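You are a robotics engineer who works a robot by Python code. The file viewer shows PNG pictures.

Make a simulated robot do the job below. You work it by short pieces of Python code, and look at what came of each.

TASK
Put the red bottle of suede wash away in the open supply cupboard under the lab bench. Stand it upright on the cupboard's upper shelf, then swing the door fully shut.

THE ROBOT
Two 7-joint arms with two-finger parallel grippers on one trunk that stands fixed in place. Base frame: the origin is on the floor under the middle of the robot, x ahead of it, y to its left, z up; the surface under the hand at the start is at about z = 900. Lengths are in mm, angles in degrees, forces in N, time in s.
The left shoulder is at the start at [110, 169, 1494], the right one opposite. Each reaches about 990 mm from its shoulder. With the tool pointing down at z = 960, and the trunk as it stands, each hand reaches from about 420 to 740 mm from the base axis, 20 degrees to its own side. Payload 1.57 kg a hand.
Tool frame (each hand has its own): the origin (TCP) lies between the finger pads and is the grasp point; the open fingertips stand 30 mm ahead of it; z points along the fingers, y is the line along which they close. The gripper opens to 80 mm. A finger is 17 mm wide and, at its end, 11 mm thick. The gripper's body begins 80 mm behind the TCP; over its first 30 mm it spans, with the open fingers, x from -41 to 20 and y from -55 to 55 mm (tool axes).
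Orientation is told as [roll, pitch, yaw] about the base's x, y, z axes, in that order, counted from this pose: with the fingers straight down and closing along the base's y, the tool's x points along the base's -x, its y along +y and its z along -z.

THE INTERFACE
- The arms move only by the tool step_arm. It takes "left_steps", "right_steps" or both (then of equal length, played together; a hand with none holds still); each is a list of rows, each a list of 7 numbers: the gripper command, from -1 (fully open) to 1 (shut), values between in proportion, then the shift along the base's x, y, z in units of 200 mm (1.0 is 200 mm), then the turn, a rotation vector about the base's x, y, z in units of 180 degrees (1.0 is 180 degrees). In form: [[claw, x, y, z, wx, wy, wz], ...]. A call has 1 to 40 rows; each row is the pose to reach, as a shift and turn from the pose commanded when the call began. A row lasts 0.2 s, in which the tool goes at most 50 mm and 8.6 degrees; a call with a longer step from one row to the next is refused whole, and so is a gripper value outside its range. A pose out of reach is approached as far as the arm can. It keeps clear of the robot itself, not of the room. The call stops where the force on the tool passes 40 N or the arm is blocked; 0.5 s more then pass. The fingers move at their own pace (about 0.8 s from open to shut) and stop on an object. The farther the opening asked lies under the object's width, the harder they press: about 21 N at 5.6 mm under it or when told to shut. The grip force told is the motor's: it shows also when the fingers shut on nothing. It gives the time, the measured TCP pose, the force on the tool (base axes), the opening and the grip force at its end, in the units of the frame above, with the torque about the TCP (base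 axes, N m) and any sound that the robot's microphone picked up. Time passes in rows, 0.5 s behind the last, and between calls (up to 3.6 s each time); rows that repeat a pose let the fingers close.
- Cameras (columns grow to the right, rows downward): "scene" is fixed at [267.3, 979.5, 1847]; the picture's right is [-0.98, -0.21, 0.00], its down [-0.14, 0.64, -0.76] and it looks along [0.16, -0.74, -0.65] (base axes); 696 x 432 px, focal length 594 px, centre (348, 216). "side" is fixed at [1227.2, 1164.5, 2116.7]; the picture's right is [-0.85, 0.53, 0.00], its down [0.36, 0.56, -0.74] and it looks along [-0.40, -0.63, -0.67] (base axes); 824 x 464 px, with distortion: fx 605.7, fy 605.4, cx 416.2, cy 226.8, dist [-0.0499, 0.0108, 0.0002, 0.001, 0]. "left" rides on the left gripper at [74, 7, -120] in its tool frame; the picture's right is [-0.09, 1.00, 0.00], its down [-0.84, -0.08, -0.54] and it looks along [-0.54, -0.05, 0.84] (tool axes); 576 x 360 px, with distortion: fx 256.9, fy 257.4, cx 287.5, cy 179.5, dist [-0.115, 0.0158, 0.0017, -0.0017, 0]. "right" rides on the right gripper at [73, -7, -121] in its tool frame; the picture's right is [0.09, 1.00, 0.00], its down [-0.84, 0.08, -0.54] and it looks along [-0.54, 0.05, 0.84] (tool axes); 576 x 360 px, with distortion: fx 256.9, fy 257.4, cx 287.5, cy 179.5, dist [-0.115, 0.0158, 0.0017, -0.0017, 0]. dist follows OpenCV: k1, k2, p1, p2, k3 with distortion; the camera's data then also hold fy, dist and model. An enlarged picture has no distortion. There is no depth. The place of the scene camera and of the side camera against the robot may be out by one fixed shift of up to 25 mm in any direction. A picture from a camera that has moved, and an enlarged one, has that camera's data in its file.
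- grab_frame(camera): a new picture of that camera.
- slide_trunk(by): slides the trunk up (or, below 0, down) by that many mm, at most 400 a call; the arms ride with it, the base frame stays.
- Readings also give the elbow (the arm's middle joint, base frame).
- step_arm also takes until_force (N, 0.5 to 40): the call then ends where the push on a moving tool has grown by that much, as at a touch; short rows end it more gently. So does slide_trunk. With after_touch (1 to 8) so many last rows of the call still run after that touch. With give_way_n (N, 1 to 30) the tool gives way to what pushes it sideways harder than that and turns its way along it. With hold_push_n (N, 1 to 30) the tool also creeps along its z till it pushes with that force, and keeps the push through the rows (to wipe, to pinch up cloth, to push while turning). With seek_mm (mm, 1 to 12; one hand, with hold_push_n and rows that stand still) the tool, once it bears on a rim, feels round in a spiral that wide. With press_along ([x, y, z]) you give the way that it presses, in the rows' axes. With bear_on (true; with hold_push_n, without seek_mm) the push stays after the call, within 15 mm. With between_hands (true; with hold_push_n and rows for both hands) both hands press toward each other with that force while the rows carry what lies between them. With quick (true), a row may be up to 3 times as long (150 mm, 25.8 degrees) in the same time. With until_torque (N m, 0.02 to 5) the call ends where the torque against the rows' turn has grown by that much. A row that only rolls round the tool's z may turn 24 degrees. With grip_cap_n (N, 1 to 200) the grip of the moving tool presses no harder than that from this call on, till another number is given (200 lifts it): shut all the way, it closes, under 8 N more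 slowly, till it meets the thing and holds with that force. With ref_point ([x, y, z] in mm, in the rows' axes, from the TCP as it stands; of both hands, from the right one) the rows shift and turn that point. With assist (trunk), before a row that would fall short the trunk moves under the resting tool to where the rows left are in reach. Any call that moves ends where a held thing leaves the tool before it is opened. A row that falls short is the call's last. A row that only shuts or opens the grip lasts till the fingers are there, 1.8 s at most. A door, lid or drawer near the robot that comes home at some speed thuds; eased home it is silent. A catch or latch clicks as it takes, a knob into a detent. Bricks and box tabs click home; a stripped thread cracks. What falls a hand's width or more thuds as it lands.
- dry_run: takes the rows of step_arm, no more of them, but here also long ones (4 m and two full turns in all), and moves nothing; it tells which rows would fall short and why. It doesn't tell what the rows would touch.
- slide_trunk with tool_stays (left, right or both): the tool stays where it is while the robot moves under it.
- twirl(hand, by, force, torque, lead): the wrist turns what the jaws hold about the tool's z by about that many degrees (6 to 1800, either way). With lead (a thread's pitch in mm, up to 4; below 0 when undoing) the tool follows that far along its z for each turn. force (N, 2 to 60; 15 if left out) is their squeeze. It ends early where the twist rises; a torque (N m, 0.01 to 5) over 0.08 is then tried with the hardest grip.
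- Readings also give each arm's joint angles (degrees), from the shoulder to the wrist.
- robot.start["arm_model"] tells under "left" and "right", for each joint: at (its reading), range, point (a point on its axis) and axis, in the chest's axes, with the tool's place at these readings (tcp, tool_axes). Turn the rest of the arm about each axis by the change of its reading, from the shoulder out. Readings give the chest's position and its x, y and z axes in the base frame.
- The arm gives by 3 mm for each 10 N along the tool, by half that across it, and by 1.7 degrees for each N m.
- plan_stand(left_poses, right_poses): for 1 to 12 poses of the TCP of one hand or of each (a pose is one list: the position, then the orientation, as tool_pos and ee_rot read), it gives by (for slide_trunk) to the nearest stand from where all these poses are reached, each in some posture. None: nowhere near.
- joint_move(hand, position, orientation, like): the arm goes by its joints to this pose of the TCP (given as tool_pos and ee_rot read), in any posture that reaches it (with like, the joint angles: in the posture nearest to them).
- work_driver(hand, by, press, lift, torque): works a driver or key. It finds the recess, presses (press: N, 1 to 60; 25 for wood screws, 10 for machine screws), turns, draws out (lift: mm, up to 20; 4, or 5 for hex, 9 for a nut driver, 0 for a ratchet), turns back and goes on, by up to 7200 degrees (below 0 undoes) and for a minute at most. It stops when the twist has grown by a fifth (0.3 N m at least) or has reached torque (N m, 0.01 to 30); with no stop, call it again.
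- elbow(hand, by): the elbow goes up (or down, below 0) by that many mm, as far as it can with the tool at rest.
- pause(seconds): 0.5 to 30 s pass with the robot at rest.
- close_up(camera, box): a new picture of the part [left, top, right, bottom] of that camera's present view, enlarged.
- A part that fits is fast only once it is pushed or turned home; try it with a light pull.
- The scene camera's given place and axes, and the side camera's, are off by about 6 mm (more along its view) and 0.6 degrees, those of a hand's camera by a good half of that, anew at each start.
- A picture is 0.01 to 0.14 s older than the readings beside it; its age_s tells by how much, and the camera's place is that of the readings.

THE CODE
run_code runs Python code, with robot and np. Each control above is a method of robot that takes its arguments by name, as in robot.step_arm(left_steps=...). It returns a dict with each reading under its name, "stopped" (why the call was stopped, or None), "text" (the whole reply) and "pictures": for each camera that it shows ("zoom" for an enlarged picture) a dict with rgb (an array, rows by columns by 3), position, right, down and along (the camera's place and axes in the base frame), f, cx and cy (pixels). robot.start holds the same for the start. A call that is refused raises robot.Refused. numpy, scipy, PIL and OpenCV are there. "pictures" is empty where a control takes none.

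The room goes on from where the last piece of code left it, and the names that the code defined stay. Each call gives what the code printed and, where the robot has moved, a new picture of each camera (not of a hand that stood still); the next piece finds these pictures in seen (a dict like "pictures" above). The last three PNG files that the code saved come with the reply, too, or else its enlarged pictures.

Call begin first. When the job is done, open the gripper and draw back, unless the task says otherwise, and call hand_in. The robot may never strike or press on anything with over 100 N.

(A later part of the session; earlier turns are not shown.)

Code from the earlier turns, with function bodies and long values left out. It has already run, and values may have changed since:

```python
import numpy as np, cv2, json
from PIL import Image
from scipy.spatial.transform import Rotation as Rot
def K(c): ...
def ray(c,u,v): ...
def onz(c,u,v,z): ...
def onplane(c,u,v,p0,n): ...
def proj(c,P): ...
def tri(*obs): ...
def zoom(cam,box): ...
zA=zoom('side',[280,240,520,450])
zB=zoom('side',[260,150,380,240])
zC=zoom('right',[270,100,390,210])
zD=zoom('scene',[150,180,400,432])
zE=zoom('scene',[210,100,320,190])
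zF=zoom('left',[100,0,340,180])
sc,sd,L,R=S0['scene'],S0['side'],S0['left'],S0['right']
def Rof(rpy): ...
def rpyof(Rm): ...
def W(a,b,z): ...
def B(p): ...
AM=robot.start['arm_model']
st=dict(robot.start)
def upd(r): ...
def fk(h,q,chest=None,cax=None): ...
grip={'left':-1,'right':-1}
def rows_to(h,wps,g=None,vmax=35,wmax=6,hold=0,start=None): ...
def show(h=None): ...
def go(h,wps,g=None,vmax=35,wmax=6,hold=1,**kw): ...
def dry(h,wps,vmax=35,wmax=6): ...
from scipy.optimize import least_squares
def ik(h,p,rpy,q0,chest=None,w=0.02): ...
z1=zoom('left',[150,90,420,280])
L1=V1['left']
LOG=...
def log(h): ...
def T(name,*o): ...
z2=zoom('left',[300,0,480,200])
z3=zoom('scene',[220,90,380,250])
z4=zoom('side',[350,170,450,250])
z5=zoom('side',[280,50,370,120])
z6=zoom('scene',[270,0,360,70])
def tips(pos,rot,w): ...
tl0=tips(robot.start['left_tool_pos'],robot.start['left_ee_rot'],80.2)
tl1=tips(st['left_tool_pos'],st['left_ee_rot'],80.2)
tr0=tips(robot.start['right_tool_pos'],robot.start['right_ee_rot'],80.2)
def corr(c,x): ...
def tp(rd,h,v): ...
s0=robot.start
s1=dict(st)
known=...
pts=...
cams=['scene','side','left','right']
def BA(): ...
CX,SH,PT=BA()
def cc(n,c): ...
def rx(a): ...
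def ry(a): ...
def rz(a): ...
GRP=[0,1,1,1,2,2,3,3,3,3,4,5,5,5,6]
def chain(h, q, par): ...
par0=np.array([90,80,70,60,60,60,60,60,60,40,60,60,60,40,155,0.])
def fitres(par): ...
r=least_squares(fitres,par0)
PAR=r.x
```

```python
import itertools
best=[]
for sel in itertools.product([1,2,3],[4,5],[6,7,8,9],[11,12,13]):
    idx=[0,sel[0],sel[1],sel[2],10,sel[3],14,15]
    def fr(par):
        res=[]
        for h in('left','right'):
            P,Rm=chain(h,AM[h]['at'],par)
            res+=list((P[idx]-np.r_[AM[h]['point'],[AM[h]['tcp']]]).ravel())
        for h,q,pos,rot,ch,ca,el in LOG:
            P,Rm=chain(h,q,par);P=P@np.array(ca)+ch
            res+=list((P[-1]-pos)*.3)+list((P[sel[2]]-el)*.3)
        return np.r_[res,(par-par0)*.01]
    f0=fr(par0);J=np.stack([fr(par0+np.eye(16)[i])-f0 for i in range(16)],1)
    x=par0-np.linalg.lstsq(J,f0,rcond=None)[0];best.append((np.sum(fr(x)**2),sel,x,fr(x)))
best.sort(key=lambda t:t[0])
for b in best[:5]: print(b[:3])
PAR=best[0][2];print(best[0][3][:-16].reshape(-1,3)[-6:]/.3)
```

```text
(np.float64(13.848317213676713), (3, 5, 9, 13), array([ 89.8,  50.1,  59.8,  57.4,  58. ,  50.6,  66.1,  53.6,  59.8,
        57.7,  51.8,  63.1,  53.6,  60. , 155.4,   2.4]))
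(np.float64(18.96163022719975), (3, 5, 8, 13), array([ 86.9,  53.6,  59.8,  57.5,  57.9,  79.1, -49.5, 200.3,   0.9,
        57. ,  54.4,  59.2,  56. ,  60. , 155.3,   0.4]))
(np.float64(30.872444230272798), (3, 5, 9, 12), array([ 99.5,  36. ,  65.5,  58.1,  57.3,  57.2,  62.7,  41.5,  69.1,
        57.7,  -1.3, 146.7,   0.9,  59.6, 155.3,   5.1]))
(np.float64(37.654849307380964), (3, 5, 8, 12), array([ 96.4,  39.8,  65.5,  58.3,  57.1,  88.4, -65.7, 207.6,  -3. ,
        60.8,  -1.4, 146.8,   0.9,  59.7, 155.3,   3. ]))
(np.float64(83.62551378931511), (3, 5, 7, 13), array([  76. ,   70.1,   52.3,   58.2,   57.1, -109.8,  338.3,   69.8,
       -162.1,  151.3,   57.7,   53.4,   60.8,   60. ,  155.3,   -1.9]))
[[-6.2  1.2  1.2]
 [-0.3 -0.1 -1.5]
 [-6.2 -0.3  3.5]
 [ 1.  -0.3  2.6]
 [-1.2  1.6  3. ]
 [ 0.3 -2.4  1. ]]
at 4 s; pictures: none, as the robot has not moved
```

```python
PAR=np.array([84]+[58]*12+[60,155,0.])
TA=np.array([[0,0,1.],[0,1,0],[-1,0,0]])
def fk(h,q,chest=None):
    P,Rm=chain(h,q,PAR);ch=np.array(st['chest position'] if chest is None else chest)
    return P+ch,Rm@TA
for h,q,pos,rot,ch,ca,el in LOG: P,Rm=fk(h,q,ch);print(P[-1]-pos,P[9]-el,rpyof(Rm)-rot)
sdc=cc('side',sd);scc=cc('scene',sc)
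print('counter',[ (onz(sdc,u,v,z),B(onz(sdc,u,v,z))) for u,v,z in[(727,181,900),(660,338,0),(785,463,900),(672,463,0)]])
print('base',[ onz(sdc,u,v,z) for u,v,z in[(503,385,30),(587,335,30)]])
print('grinder',B(tri((scc,355,57),(sdc,293,96))[0]),'mat',[B(onz(sdc,u,v,905)) for u,v in[(331,156),(263,147),(362,95)]])
print('machine',[B(onz(sdc,u,v,900)) for u,v in[(273,262),(210,368)]])
def dbox(p,lo,hi):
    d=np.maximum(np.maximum(np.array(lo)-p,p-np.array(hi)),0);return np.linalg.norm(d,axis=-1)
HG=np.array([690.,577.]);DOOR=[62.5]
def obst(pa,door=True):
    o={'top':dbox(pa,[-700,553,845],[2000,1200,900]),'wallR':dbox(pa,[-400,585,0],[216,1200,860]),'wallL':dbox(pa,[686,540,0],[2000,1200,860]),
       'shelf':dbox(pa,[200,610,0],[700,1200,465]),'can':dbox(pa,[560,700,460],[615,760,645]),'grinder':dbox(pa,[-400,690,900],[90,1200,1200]),'machine':dbox(pa,[560,690,900],[1000,1100,1020])}
    if door:
        t=np.radians(DOOR[0]);u=np.array([-np.cos(t),-np.sin(t)]);n=np.array([np.sin(t),-np.cos(t)])
        d=pa[...,:2]-HG;pd=np.stack([d@u,d@n,pa[...,2]],-1)
        o['door']=dbox(pd,[0,-20,80],[495,5,865]);o['handle']=dbox(pd,[440,0,630],[480,45,780])
    return o
def spheres(h,q,chest=None):
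    P,Rm=fk(h,q,chest)
    S=[(p,r) for p,r in zip(P[1:15],[65,62,60,58,58,55,55,52,52,50,48,46,45,45])]
    S+=[(P[-1]+Rm@np.array(v,float),r) for v,r in[([-10,30,-95],35),([-10,-30,-95],35),([-10,0,-125],45),([78,0,-125],28),([0,45,-50],14),([0,-45,-50],14),([0,45,20],12),([0,-45,20],12)]]
    return np.array([s[0] for s in S]),np.array([s[1] for s in S])
def clear(h,q,chest=None,door=True,n=99):
    C,r=spheres(h,q,chest);C=C[:n];r=r[:n];o=obst(B(C),door)
    return {k:(round(float((v-r).min())),int((v-r).argmin())) for k,v in o.items()}
def chestz(dz): return np.array([4,-1.5,1408.6+dz])
rng=np.random.default_rng(0)
def iks(h,p,rpy,ch,n=12):
    rg=np.array(AM[h]['range']);out=[]
    for i in range(n):
        q0=rng.uniform(rg[:,0],rg[:,1])*np.array([.7,1,1,1,.6,1,.6])
        q,e=ik(h,p,rpy,q0,ch)
        if e<2: out.append(q)
    return out
for h in('right','left'):
  for dz in(-400,-550,-700):
    for q in iks(h,W(400,710,535),[0,-55,-40],chestz(dz),6):
        c=clear(h,q,chestz(dz),n=14);print(h,dz,q,min(c.items(),key=lambda t:t[1]),'elbow',B(fk(h,q,chestz(dz))[0][9]))
```

```text
[ 0.7 -0.1  3.8] [ 2.2 -0.2  0.1] [ 0.   0.2 -0.1]
[ 0.1 -1.6  6.9] [ 3.2 -1.6  4.3] [ 0.  -0.2 -0.2]
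[ 2.7 -1.   3.6] [-0.1 -5.3 -0. ] [ 0.1 -0.2 -0.3]
counter [(array([-461.2,  399.3,  900. ]), array([ -43.8, -608.5,  900. ])), (array([-513.9,  376.5,    0. ]), array([ -97.2, -629.6,    0. ])), (array([ 258.3, 1085.2,  900. ]), array([ 949.9, -584.7,  900. ])), (array([-107.4,  791.2,    0. ]), array([ 483.5, -635.4,    0. ]))]
base [array([220. , 205.1,  30. ]), array([-237.6,  205. ,   30. ])]
grinder [ -33.1  875.3 1040.6] mat [array([106.2, 702.1, 905. ]), array([104.1, 953.9, 905. ]), array([-309.6,  714.3,  905. ])]
machine [array([620.2, 702.2, 900. ]), array([986.9, 713.4, 900. ])]
right -400 [ 16.4  25.7 -17.5  -7.7  95.6  16.6 -63.1] ('top', (71, 8)) elbow [253.1 434.8 811.7]
right -400 [ -6.4  15.8  -3.    9.  -55.4 -18.3  71.2] ('shelf', (116, 13)) elbow [230.9 382.3 715.9]
right -400 [  -1.7   15.8   -6.     8.7  120.2   18.3 -108. ] ('shelf', (116, 13)) elbow [230.5 383.2 717.7]
right -550 [  7.3  15.4 -15.8  16.2 -61.9 -24.6  44.1] ('shelf', (116, 13)) elbow [245.  371.3 623.7]
right -550 [ 12.2  15.4 -19.4  15.3 -66.8 -24.   45.3] ('shelf', (116, 13)) elbow [243.8 370.4 629.2]
right -550 [-60.3  32.9  35.3  -7.4 105.5  10.1 -96.8] ('shelf', (116, 13)) elbow [281.4 363.5 771.2]
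right -550 [ -8.8  15.5  -2.5  17.8 -44.2 -26.3  44.3] ('shelf', (116, 13)) elbow [241.1 380.4 612.3]
right -550 [ 11.5  15.4 -18.9  15.4 -66.  -24.1  45.1] ('shelf', (116, 13)) elbow [244.1 370.5 628.3]
right -700 [-12.5  19.9   0.   20.1 -40.8 -32.3  30.8] ('shelf', (116, 13)) elbow [270.4 397.1 553.1]
right -700 [-30.4  19.7  17.3  18.9 -19.7 -32.3  36.2] ('shelf', (116, 13)) elbow [255.5 404.5 561.2]
right -700 [  34.3   21.2  -35.5   11.6  106.4   28.9 -135.4] ('shelf', (116, 13)) elbow [236.5 395.9 596.5]
right -700 [-12.8  19.9   0.3  20.1 -40.5 -32.3  30.9] ('shelf', (116, 13)) elbow [270.3 397.3 553.1]
left -550 [123.7 -23.5 -20.4  -3.8  41.7  13.7 143.6] ('shelf', (116, 13)) elbow [297.  327.6 693.4]
left -550 [-29.   34.7   2.6 -13.  -81.9   4.1  71.3] ('top', (112, 10)) elbow [333.5 357.9 799.1]
left -550 [-21.1  34.6  -3.8 -12.9 -76.7   3.6  71.3] ('door', (107, 5)) elbow [338.1 356.  798.4]
left -550 [-42.9  21.1  12.1   8.6  30.1 -15.8 -23.4] ('shelf', (116, 13)) elbow [313.5 320.1 665.1]
left -550 [-21.2  20.5  -3.3  10.2  11.7 -16.4 -17.8] ('door', (111, 6)) elbow [324.  317.3 656. ]
left -700 [ -5.   24.8 -15.5  11.2  -0.7 -22.2  -9.1] ('door', (83, 5)) elbow [339.6 326.4 602.3]
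left -700 [-23.9  23.9  -1.3  13.6  11.2 -24.  -12. ] ('door', (115, 5)) elbow [330.  334.8 589.4]
left -700 [-12.1  24.2 -10.5  12.6   3.1 -23.3 -10.6] ('door', (96, 5)) elbow [334.8 330.9 594.8]
left -700 [-66.4  36.5  28.3  -3.7  19.6 -13.5 -45.4] ('shelf', (116, 13)) elbow [284.7 335.4 704.5]
at 4 s; pictures: none, as the robot has not moved
```

```python
dry('left',[([650,150,1080],[0,-10,-20]),([600,420,1100],[0,-10,15]),([400,640,1100],[0,-10,45])])
BOT=np.array([747.3,-259.9,900])
rpyG=[0,-55,-38];zt=Rof(rpyG)[:,2]
G=BOT+[0,0,70];PG=G-130*zt;print(G,PG,B(PG))
dry('right',[(PG+[0,0,60],rpyG),(PG,None),(G,None)])
for dz in(0,-100,-200):
  for p in(G,PG,W(330,440,1000)):
    q,e=ik('right',p,rpyG,st['right_joint angles'],chestz(dz));print(dz,q,round(e,1),min(clear('right',q,chestz(dz)).items(),key=lambda t:t[1]))
```

```text
left hand would fall short: row 6, 7, 8, 9, 10, 11, 12, 13, 14, 15, 16, 17, 18, 19, 20, 21, 22 (row 6: joint 3, 6 at its end (1 is at the shoulder); short by 35.0 mm and 4.0 degrees; the last pose is in reach with the trunk moved by 50.0 mm; with assist the robot looks for a place from which the rows are in reach)
[ 747.3 -259.9  970. ] [ 663.4 -194.3 1044.6] [ 331.7  606.5 1044.6]
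right hand would fall short: row 2, 3, 4, 5, 6, 7, 8, 9, 10, 11, 12, 13, 14, 15, 16, 17, 18 (row 2: joint 3, 6 at its end (1 is at the shoulder); short by 12.0 mm and 4.0 degrees; another posture of the arm reaches the last pose; with assist the robot looks for a place from which the rows are in reach)
0 [ 29.    9.8 -24.8  13.3 -80.2 -17.   49.4] 0.1 ('top', (47, 21))
0 [ -6.9   6.7 -16.2  26.2 -66.2 -25.   30.7] 0.0 ('top', (121, 20))
0 [-36.1   2.8 -14.5  28.4 -79.2 -28.6  50.6] 0.0 ('top', (115, 21))
-100 [ 14.2  11.4 -20.5  20.  -64.4 -22.7  29.9] 0.0 ('top', (47, 21))
-100 [-11.9  10.1 -15.3  28.8 -68.  -29.9  18.3] 0.0 ('top', (121, 20))
-100 [-42.3   6.  -13.   31.6 -83.4 -32.7  33.7] 0.0 ('top', (115, 21))
-200 [ 16.   14.1 -25.7  21.4 -70.5 -26.1  20.6] 0.0 ('top', (47, 20))
-200 [-12.8  15.  -16.3  29.1 -74.9 -33.3   7.8] 0.0 ('top', (121, 20))
-200 [  6.7  36.5 -35.5  -4.3 -31.  -36.6 103.5] 157.7 ('top', (88, 20))
at 4 s; pictures: scene, side
```

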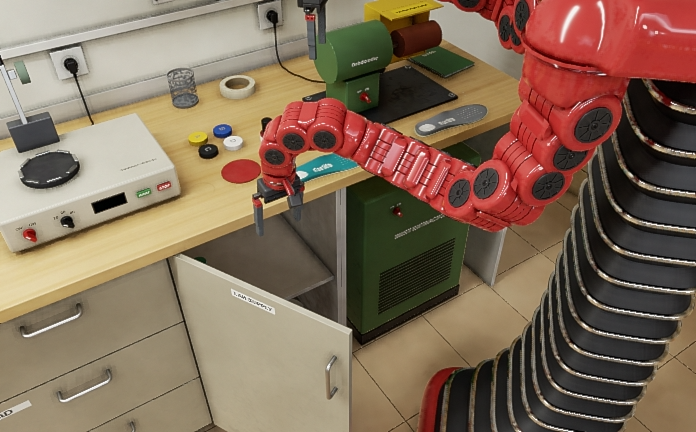

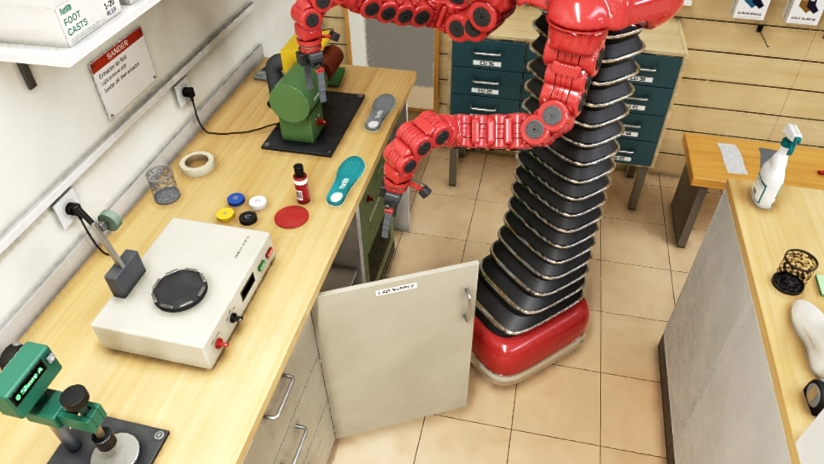

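```python
wp=[([690,100,1030],[0,-35,-25]),([690,350,1050],[0,-45,10]),([540,600,1050],[0,-45,40]),([330,740,1050],[0,-45,65])]
r=dry('left',wp)
q=st['left_joint angles']
for p,o in wp:
    q,e=ik('left',p,o,q);print(q,e,min(clear('left',q).items(),key=lambda t:t[1]))
print(clear('left',q,chestz(-450)))
```

```text
every row is in reach
[ 28.9   8.1 -35.5  22.2 -43.4 -30.3 -46.6] 0.00407734098290582 ('door', (137, 20))
[ 44.8   7.3 -32.8  24.1 -39.8 -26.4 -37.7] 0.002012699496080309 ('door', (220, 21))
[ 68.3   7.8 -29.6  24.8 -37.4 -26.8 -32.8] 0.0026179416711193722 ('door', (256, 7))
[ 89.5   8.3 -26.8  25.  -34.6 -27.2 -29. ] 0.0024150645602423245 ('door', (290, 7))
{'top': (533, 0), 'wallR': (570, 0), 'wallL': (603, 7), 'shelf': (640, 6), 'can': (717, 6), 'grinder': (675, 0), 'machine': (732, 6), 'door': (147, 7), 'handle': (156, 7)}
at 4 s; pictures: scene, side
```

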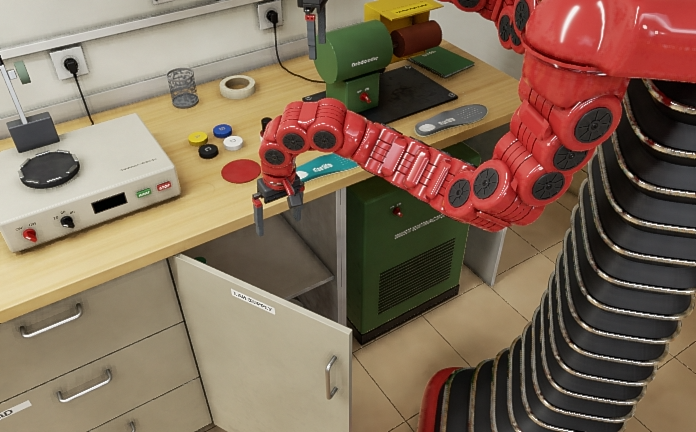

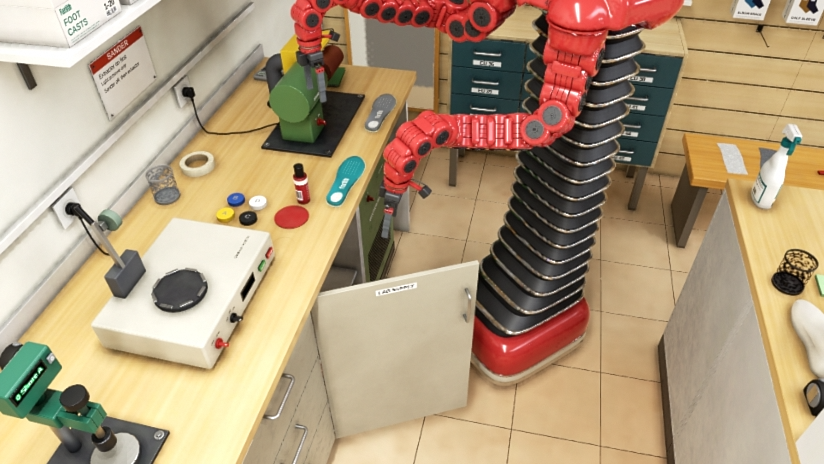

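```python
r=go('left',wp);log('left')
print(clear('left',st['left_joint angles'],chestz(-450)))
for wpr in ([([690,-330,1200],[0,-20,-15]),([700,-250,1120],[0,-50,-35]),(PG,rpyG)],
            [([720,-330,1230],[0,-20,-10]),([760,-280,1200],[0,-55,-30]),(PG+[0,0,40],rpyG),(PG,None)]):
    dry('right',wpr)
```

```text
left pos [ 329.9  736.6 1049.4] abz [ 754.1 -287.6 1049.4] rot [0.3, -44.8, 65.0] F [0.2, -0.8, -0.3] T [-0.04, 0.0, -0.02] w 80.2 0.1 
   q [82.3, 8.9, -17.7, 26.3, -22.0, -29.2, -21.8] elbow abz [ 461.  -107.7 1140.8]
chest [2.5, 0.6, 1406.8] stopped None t 11.4
{'top': (533, 0), 'wallR': (570, 0), 'wallL': (625, 7), 'shelf': (651, 6), 'can': (735, 6), 'grinder': (675, 0), 'machine': (753, 0), 'door': (170, 7), 'handle': (179, 7)}
every row is in reach
every row is in reach
at 11 s; pictures: scene, left, side
```

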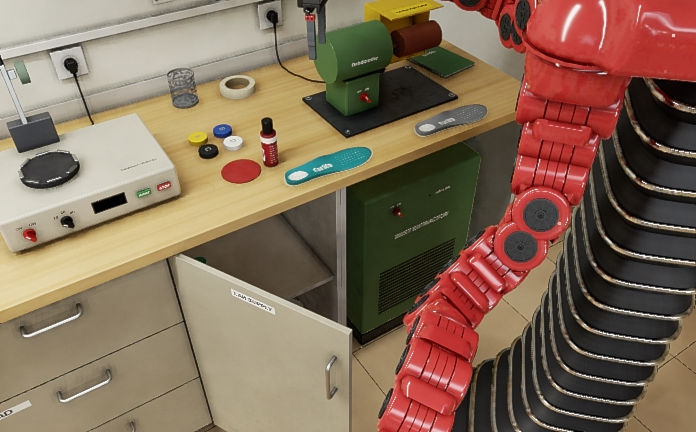

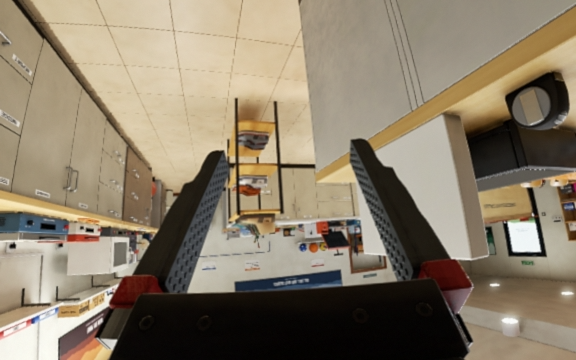

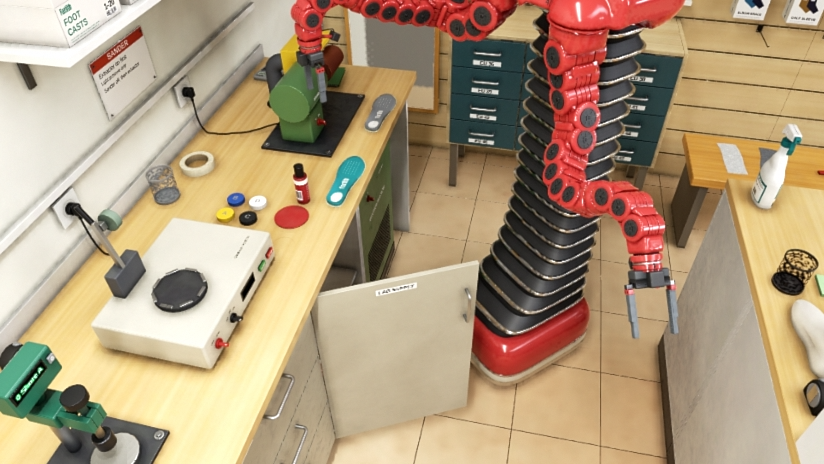

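```python
r=go('right',[([690,-330,1200],[0,-20,-15]),([700,-250,1130],[0,-50,-35]),(PG,rpyG)],vmax=25,wmax=5);log('right')
print(clear('right',st['right_joint angles']))
V2=robot.grab_frame(camera='right')['pictures']['right']
print(proj(cc('right',V2),[BOT,BOT+[0,0,70],BOT+[0,0,135]]))
z7=zoom('right',[200,70,380,260])
```

```text
right pos [ 658.9 -193.5 1045.7] abz [ 329.1  602.7 1045.7] rot [-0.2, -54.9, -37.9] F [-0.1, 0.0, 0.7] T [0.0, 0.0, 0.03] w 79.9 0.1 
   q [0.4, 6.1, -25.0, 25.4, -78.1, -22.0, 27.3] elbow abz [ 208.   243.5 1133.9]
chest [3.0, 1.5, 1408.1] stopped None t 16.4
{'top': (125, 21), 'wallR': (179, 21), 'wallL': (343, 20), 'shelf': (560, 21), 'can': (429, 20), 'grinder': (198, 21), 'machine': (186, 20), 'door': (294, 17), 'handle': (394, 8)}
[[295.6  31. ]
 [290.5  97.3]
 [285.2 164.6]]
at 16 s; pictures: scene, right, side, 037_zoom.png
```

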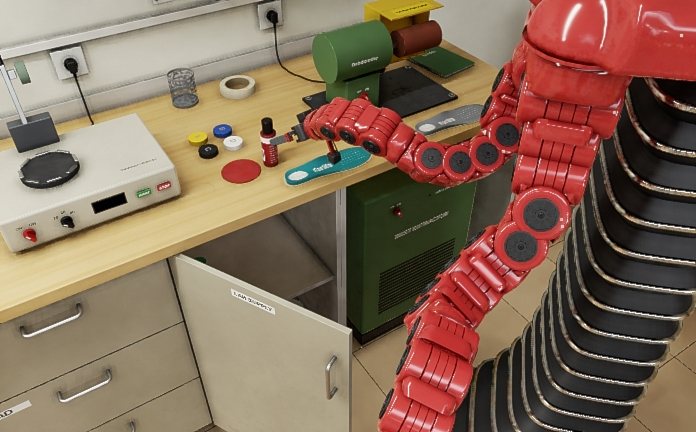

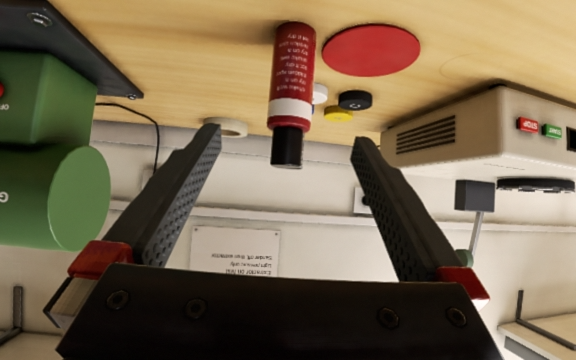

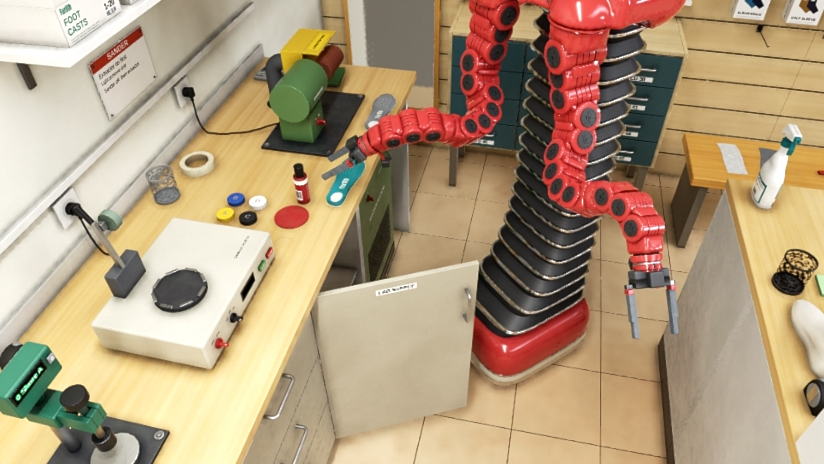

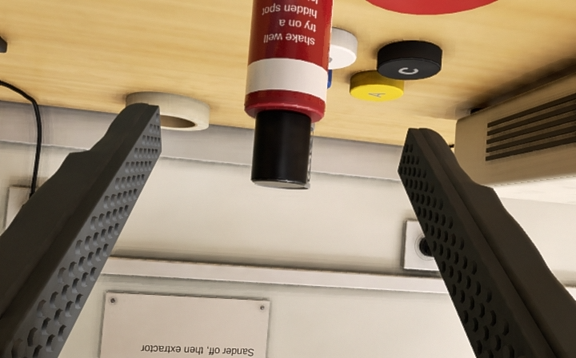

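```python
upd(robot.pause(seconds=0.5));show('right')
c=cc('right',z7)
print('cap top',tri((c,280,184),(cc('right',zC),302,247),(cc('scene',zE),356,96),(cc('side',zB),301,82)))
print('width',np.linalg.norm(onplane(c,246,80,BOT,c['along'])-onplane(c,327,85,BOT,c['along'])))
G=np.array([747.5,-259.5,972])
r=go('right',[(G,rpyG)],vmax=15,hold=2,until_force=6)
z8=zoom('side',[270,140,380,220]);z9=zoom('scene',[220,100,340,190])
```

```text
right pos [ 658.9 -193.8 1045.8] abz [ 328.9  602.9 1045.8] rot [-0.1, -54.8, -37.8] F [0.3, -0.6, -0.5] T [0.01, 0.01, 0.04] w 79.9 0.0 
   q [0.4, 6.1, -25.0, 25.4, -78.1, -22.0, 27.3] elbow abz [ 208.   243.5 1133.9]
chest [3.0, 1.5, 1408.1] stopped None t 16.9
cap top (array([ 747.2, -259.3, 1035.3]), [1.5, 1.2, 0.5, 0.4])
width 42.60185806497605
right pos [ 749.3 -261.6  970.4] abz [344.9 714.8 970.4] rot [0.1, -55.3, -38.1] F [-0.2, -0.4, 0.5] T [0.01, 0.04, 0.01] w 79.9 0.1 
   q [17.0, 10.7, -17.1, 15.3, -65.8, -18.2, 47.0] elbow abz [ 194.2  360.2 1106.6]
chest [3.5, 1.2, 1408.1] stopped None t 22.8
at 23 s; pictures: scene, right, side, 041_zoom.png, 042_zoom.png
```

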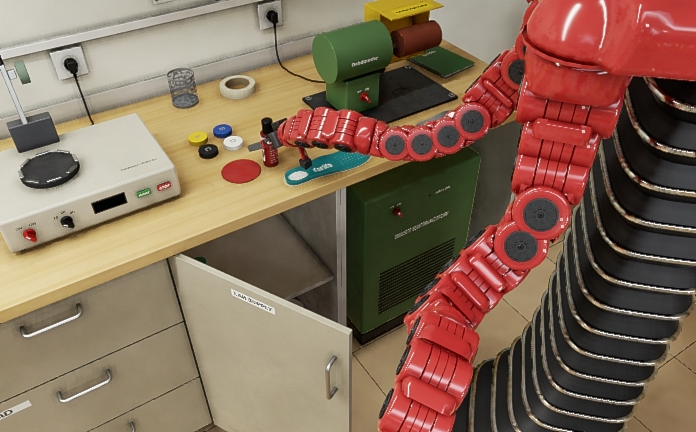

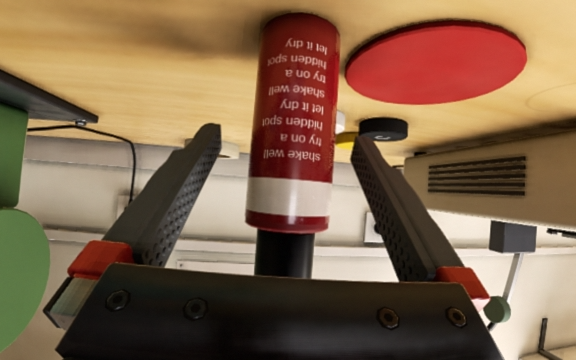

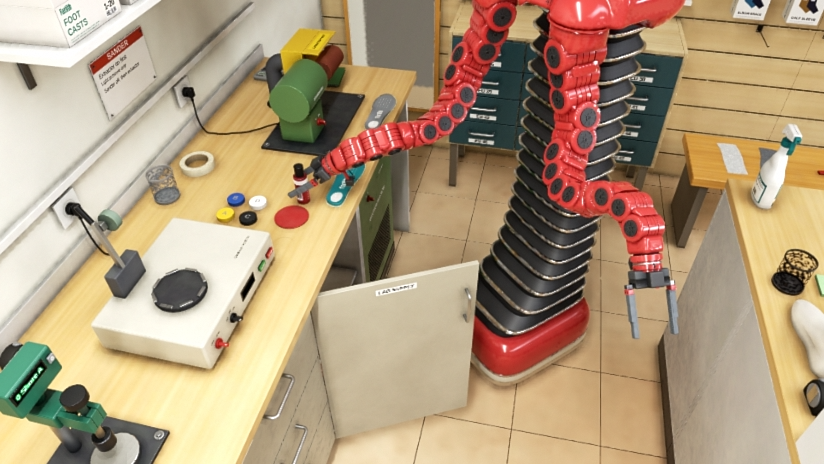

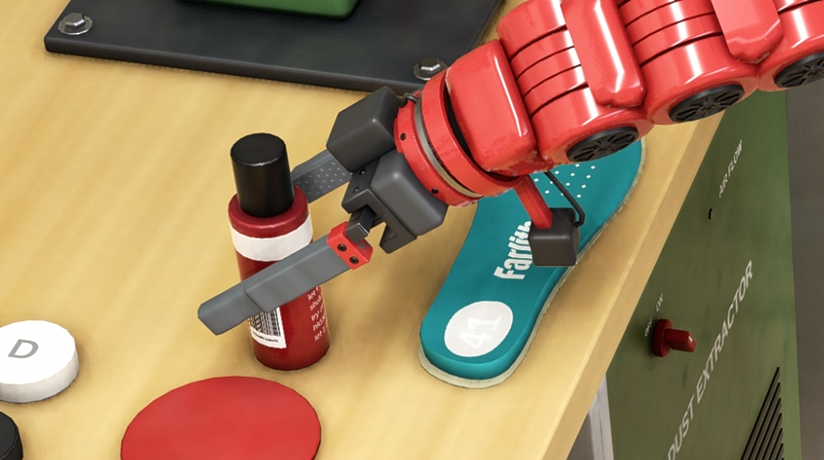

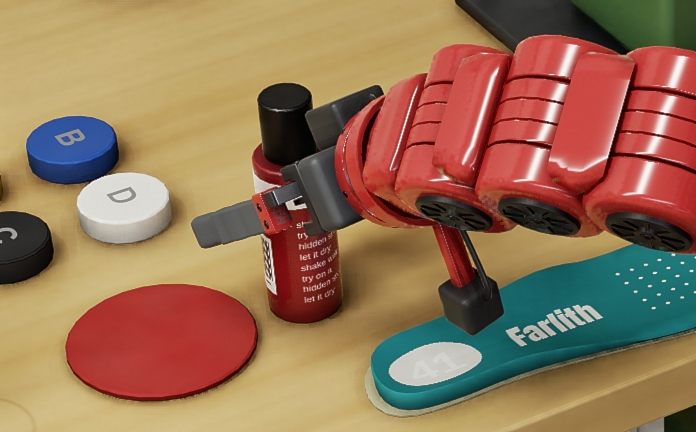

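```python
c=cc('right',seen['right']);tcp=np.array(st['right_tool_pos']);Rt=Rof(st['right_ee_rot'])
print(proj(c,[tcp,tp(st,'right',[8.5,40,30]),tp(st,'right',[8.5,-40,30])]))
Pb=onplane(c,290.5,178,tcp,c['along']);off=(Pb-tcp)@Rt[:,1];print('side offset',off)
r=go('right',[(tcp+Rt[:,1]*np.clip(off,-3,3),None)],hold=1)
grip['right']=1
r=upd(robot.step_arm(right_steps=[[1,0,0,0,0,0,0]]*7,grip_cap_n=16));show('right')
GRASP=dict(st);VG=robot.grab_frame(camera='right')['pictures']['right']
r=go('right',[(np.array(st['right_tool_pos'])+[0,0,45],None)],vmax=12,hold=3)
```

```text
[[290.9 168.7]
 [358.4 136.4]
 [223.2 124.6]]
side offset 0.15386026565423272
right pos [ 748.6 -261.6  969.5] abz [344.4 714.3 969.5] rot [0.0, -55.3, -38.1] F [0.8, 0.6, -0.2] T [-0.01, 0.01, 0.06] w 79.9 0.0 
   q [16.9, 10.8, -17.0, 15.2, -65.9, -18.2, 47.4] elbow abz [ 194.3  363.7 1107.6]
chest [3.4, 1.2, 1408.1] stopped None t 23.5
right pos [ 748.3 -261.3  969.1] abz [344.4 713.9 969.1] rot [-0.2, -55.6, -38.0] F [-0.3, -0.3, 0.6] T [0.01, 0.01, -0.02] w 41.2 14.5 
   q [16.5, 10.8, -16.8, 15.2, -66.0, -18.2, 47.8] elbow abz [ 195.4  357.8 1105.6]
chest [3.3, 1.1, 1408.1] stopped None t 26.4
right pos [ 749.4 -261.2 1014.7] abz [ 345.2  714.6 1014.7] rot [-0.2, -55.6, -38.0] F [-0.1, 0.3, -0.8] T [0.01, 0.01, -0.02] w 41.2 14.7 
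   q [16.3, 10.9, -18.9, 17.4, -65.2, -20.1, 39.1] elbow abz [ 204.3  357.2 1126.6]
chest [4.6, 1.4, 1409.1] stopped None t 27.9
at 28 s; pictures: scene, right, side
```

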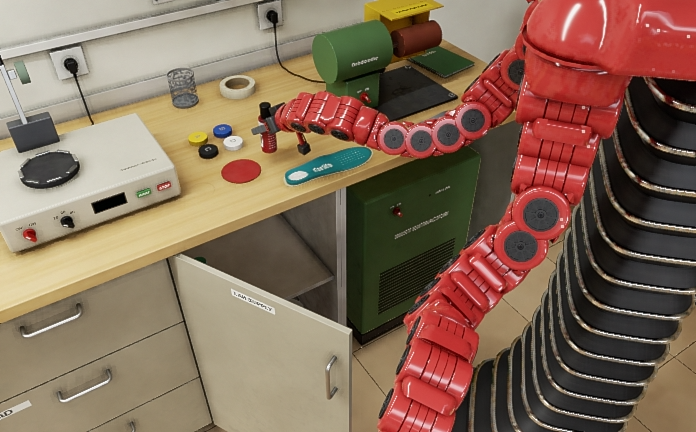

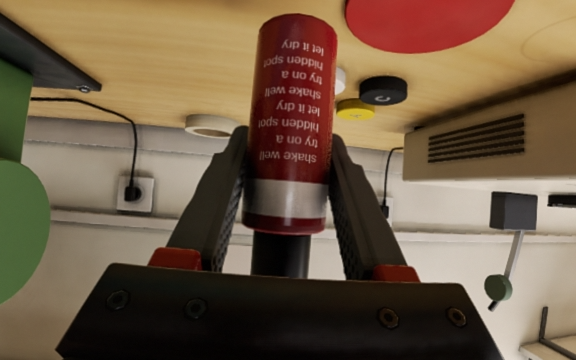

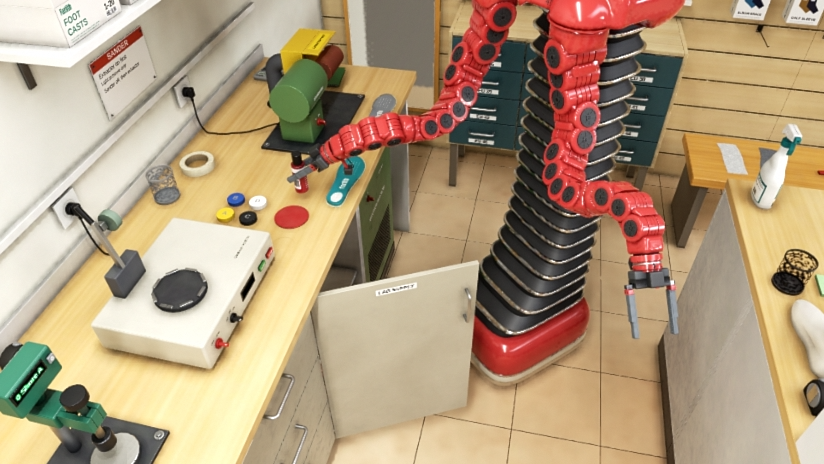

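```python
rpyH=[-0.2,-55.6,-38]
for wps in([(W(360,470,1015),rpyH),(W(360,470,960),None)],[(W(380,470,1015),[-0.2,-55.6,-30]),(W(380,470,960),None)]):
    dry('right',wps)
    q=st['right_joint angles']
    for p,o in wps:
        o=o or wps[0][1]
        q,e=ik('right',p,o,q);print(q,round(e,1),B(fk('right',q)[0][9]),sorted(clear('right',q).items(),key=lambda t:t[1])[:2],sorted(clear('right',q,chestz(-380)).items(),key=lambda t:t[1])[:3])
```

```text
every row is in reach
[-20.8   4.3 -24.1  25.4 -92.3 -24.1  48.6] 0.0 [ 186.5  140.  1111.4] [('top', (109, 21)), ('wallR', (187, 21))] [('door', (115, 11)), ('wallR', (123, 21)), ('handle', (135, 11))]
[-17.7   3.4 -21.5  23.  -89.2 -23.1  58.2] 0.0 [ 173.7  150.  1082.6] [('top', (66, 21)), ('wallR', (152, 21))] [('door', (118, 11)), ('wallR', (123, 21)), ('handle', (138, 11))]
every row is in reach
[-19.9   3.8 -24.6  26.1 -86.7 -22.   39.8] 0.0 [ 182.   141.6 1111. ] [('top', (106, 21)), ('wallR', (197, 21))] [('door', (124, 12)), ('wallR', (137, 21)), ('handle', (145, 11))]
[-16.6   2.9 -21.7  23.6 -84.1 -20.7  49.7] 0.0 [ 168.6  151.7 1081.3] [('top', (62, 21)), ('wallR', (164, 21))] [('door', (124, 12)), ('wallR', (137, 21)), ('shelf', (140, 21))]
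at 28 s; pictures: scene, side
```

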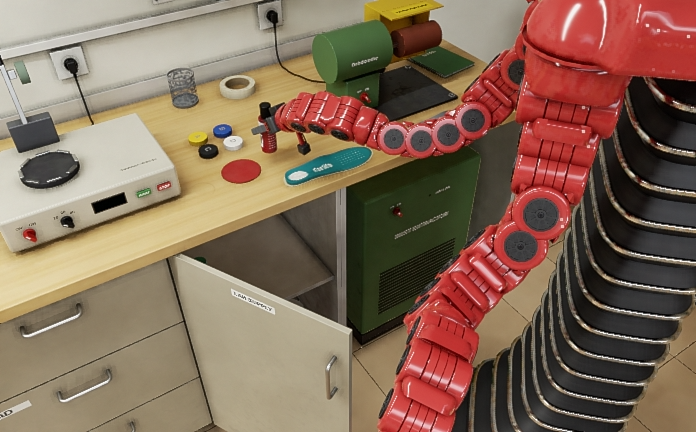

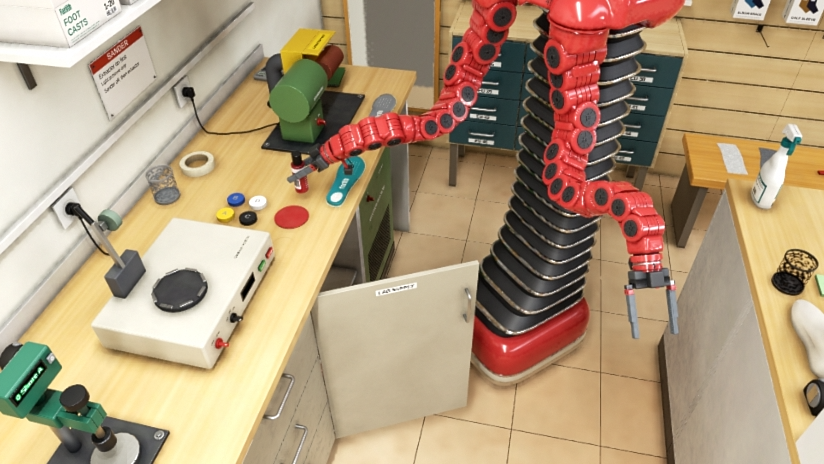

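```python
r=go('right',[(W(360,470,1015),rpyH)],vmax=22,hold=2);log('right')
for dz in(-100,-200,-300,-440):
    print(dz,[sorted(clear(h,st[h+'_joint angles'],chestz(dz)).items(),key=lambda t:t[1])[:2] for h in('right','left')])
```

```text
right pos [ 588.8  -77.7 1017.4] abz [ 361.4  471.3 1017.4] rot [-0.2, -55.4, -38.1] F [-0.4, 0.1, -1.9] T [0.0, 0.02, 0.03] w 41.2 14.9 
   q [-19.9, 4.6, -24.7, 25.0, -93.4, -24.1, 49.1] elbow abz [ 188.1  142.6 1116.2]
chest [2.8, 1.8, 1409.7] stopped None t 31.0
-100 [[('top', (48, 21)), ('wallR', (134, 21))], [('door', (218, 7)), ('handle', (281, 7))]]
-200 [[('top', (58, 21)), ('wallR', (127, 21))], [('door', (176, 7)), ('handle', (218, 7))]]
-300 [[('door', (111, 11)), ('wallR', (127, 21))], [('door', (169, 7)), ('handle', (182, 7))]]
-440 [[('door', (111, 11)), ('wallR', (127, 21))], [('door', (169, 7)), ('handle', (178, 7))]]
at 31 s; pictures: scene, right, side
```

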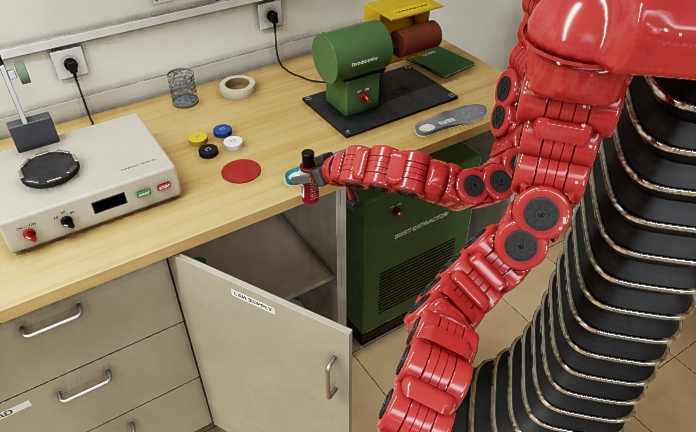

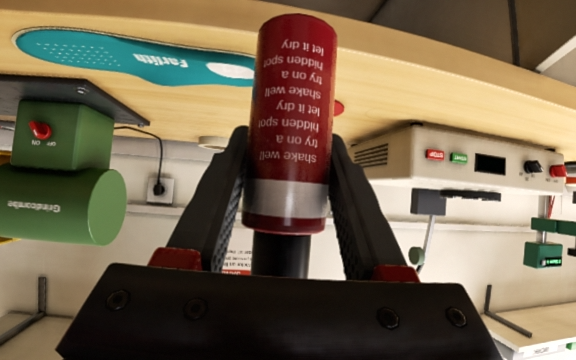

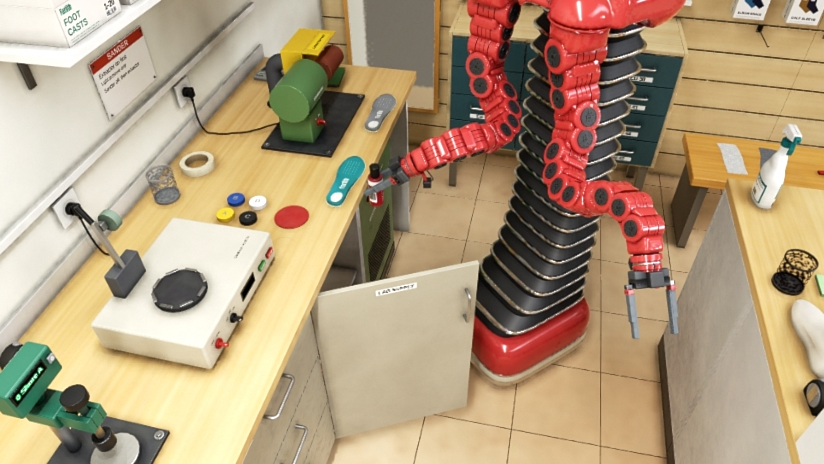

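```python
c=cc('right',seen['right'])
print([B(onz(c,u,v,900)) for u,v in[(400,45),(560,100),(100,8)]])
print([B(onz(cc('side',sd),u,v,900)) for u,v in[(290,345),(345,222),(400,100)]])
r=upd(robot.slide_trunk(by=-200,until_force=8));show();print(r['text'][:200])
```

```text
[array([459.8, 527. , 900. ]), array([695.4, 539.2, 900. ]), array([215.8, 539.3, 900. ])]
[array([880.3, 549.6, 900. ]), array([415.1, 554.2, 900. ]), array([-311.5,  561.2,  900. ])]
left pos [329.6 734.6 849.9] abz [ 752.5 -286.4  849.9] rot [0.1, -45.3, 65.1] F [-0.6, 0.5, 0.0] T [0.0, -0.01, 0.02] w 80.2 0.1 
   q [82.1, 8.7, -17.7, 26.3, -21.7, -28.9, -21.8] elbow abz [ 461.2 -108.6  941.6]
right pos [587.8 -78.1 817. ] abz [360.4 470.9 817. ] rot [-0.2, -55.5, -38.1] F [0.1, 0.2, -1.5] T [-0.03, 0.0, -0.01] w 41.2 14.2 
   q [-19.9, 4.6, -24.9, 25.0, -93.6, -24.1, 48.8] elbow abz [190.1 141.1 916.9]
chest [2.1, 2.8, 1209.4] stopped None t 43.9
t: 43.9
left_tool_pos: [329.6, 734.6, 849.9]
left_ee_rot: [0.1, -45.3, 65.1]
left_wrist_force: [-0.6, 0.5, 0.0]
left_torque: [0.0, -0.01, 0.02]
left_gripper_width: 80.2
left_finger_force: 0.1
left_joi
at 44 s; pictures: scene, right, left, side
```

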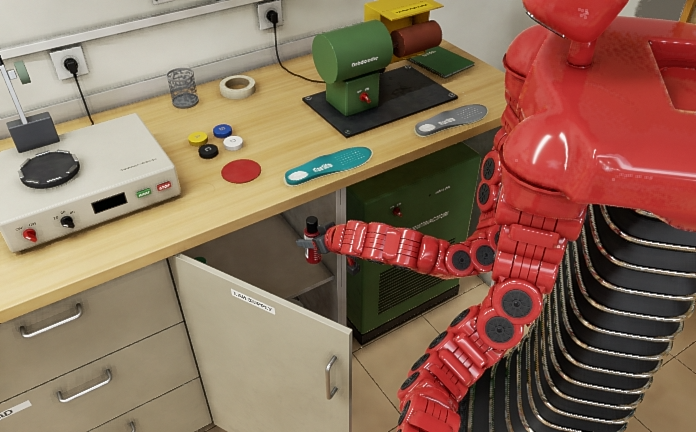

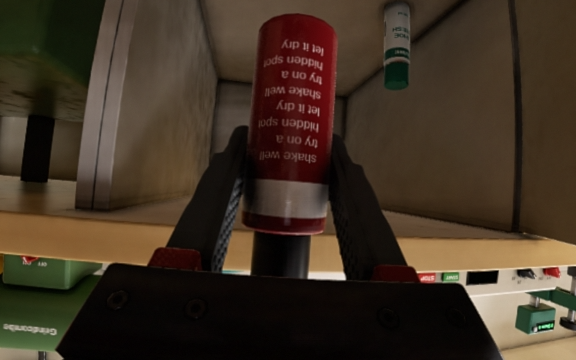

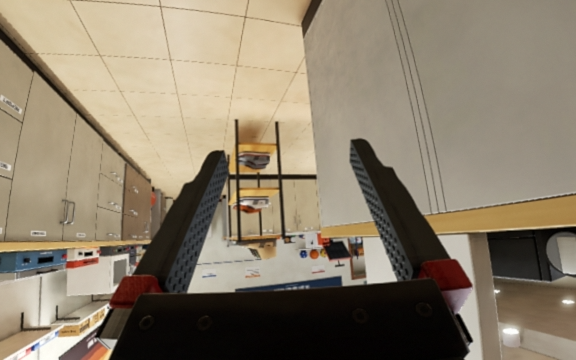

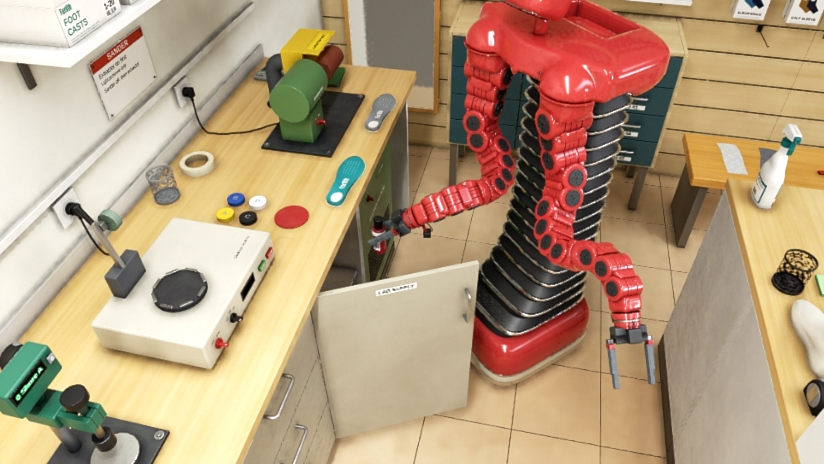

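```python
V3=dict(seen)
r=upd(robot.slide_trunk(by=-215,until_force=8));show()
```

```text
left pos [330.2 735.9 634.2] abz [ 753.8 -286.9  634.2] rot [0.1, -45.2, 65.1] F [-0.4, -0.1, -0.3] T [0.03, 0.01, -0.01] w 80.2 0.0 
   q [82.4, 8.7, -17.9, 26.3, -22.0, -28.8, -22.1] elbow abz [ 458.6 -106.7  723.8]
right pos [586.5 -75.8 602.3] abz [361.1 468.3 602.3] rot [-0.2, -55.5, -38.1] F [0.1, -0.2, -1.4] T [0.01, -0.03, 0.02] w 41.2 14.3 
   q [-19.8, 4.6, -25.1, 25.0, -93.9, -24.1, 48.8] elbow abz [191.4 144.  705. ]
chest [0.6, 1.4, 993.8] stopped None t 58.0
at 58 s; pictures: scene, right, left, side
```

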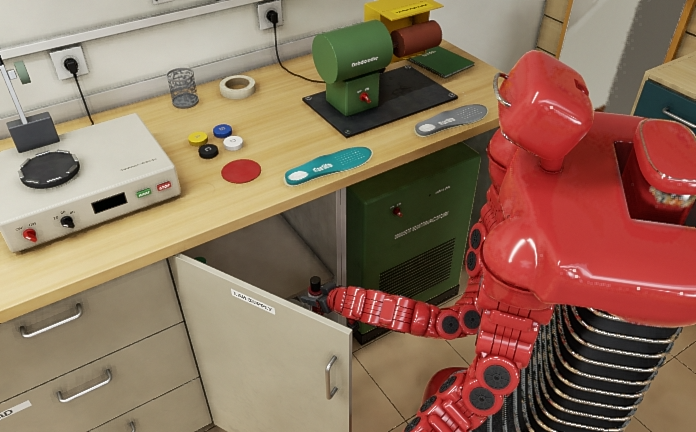

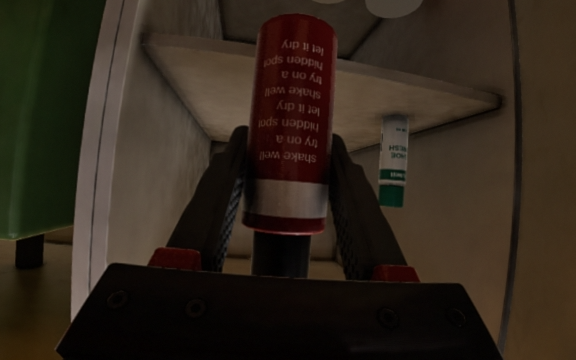

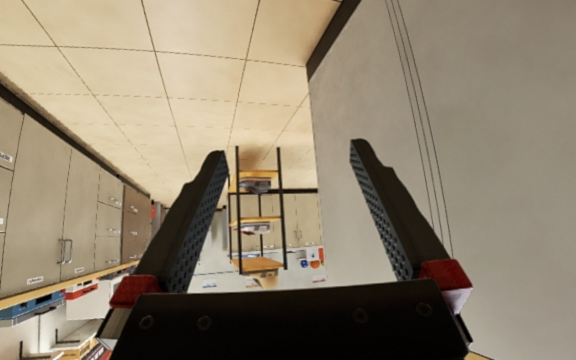

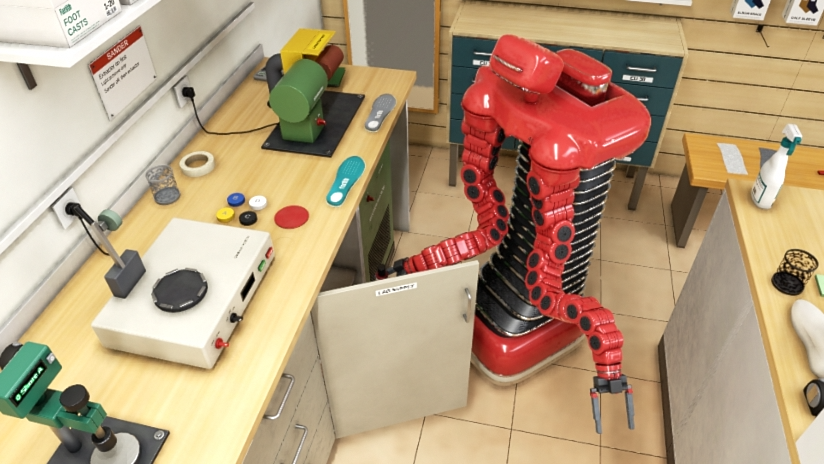

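```python
V4=dict(seen);c4=cc('right',V4['right'])
im=V4['right']['rgb'].astype(float);im=np.clip((im/255)**0.6*330,0,255).astype('uint8')
Image.fromarray(im).resize((1152,720),Image.LANCZOS).save('bright.png')
T('shelf FR',(c4,147,41),(cc('left',z1),127,47),(cc('scene',zD),448,166),(cc('side',zA),318,66))
T('shelf FL',(c4,500,105),(cc('left',z1),441,19),(cc('left',zF),400,256))
T('can top',(c4,391,206),(cc('right',V3['right']),396,85),(cc('left',z2),188,318))
T('can base',(c4,396,117),(cc('left',z1),375,100))
wps=[(W(395,600,595),rpyH),(W(410,725,590),None),(W(410,725,530),None)]
dry('right',wps)
q=st['right_joint angles']
for p,o in wps:
    q,e=ik('right',p,rpyH,q);print(q,round(e,1),B(fk('right',q)[0][9]),sorted(clear('right',q).items(),key=lambda t:t[1])[:4])
```

```text
shelf FR [ 584.4 -272.2  475.6] abz [220.8 605.6 475.6] [5.8, 5.1, 2.6, 3.3]
shelf FL [911.6  50.5 475.7] abz [680.3 608.9 475.7] [1.2, 3.7, 2.7]
can top [ 931.1 -102.5  633.4] abz [585.9 730.9 633.4] [0.9, 2.0, 1.2]
can base [ 934.2 -102.5  478.8] abz [588.1 733.1 478.8] [0.2, 0.2]
every row is in reach
[  0.5   9.2 -20.   19.  -77.2 -22.6  49. ] 0.0 [224.9 263.1 702.4] [('shelf', (107, 20)), ('wallR', (116, 15)), ('top', (133, 16)), ('can', (136, 20))]
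[  8.1  16.3 -12.4  10.8 -61.3 -19.9  59. ] 0.0 [234.6 390.3 734. ] [('top', (77, 11)), ('can', (91, 20)), ('shelf', (102, 20)), ('wallR', (121, 15))]
[  2.1  17.7  -7.3   6.3 -63.  -16.9  74.6] 0.0 [236.3 399.  721.4] [('shelf', (42, 20)), ('can', (91, 20)), ('wallR', (119, 9)), ('top', (124, 10))]
at 58 s; pictures: scene, side, bright.png
```

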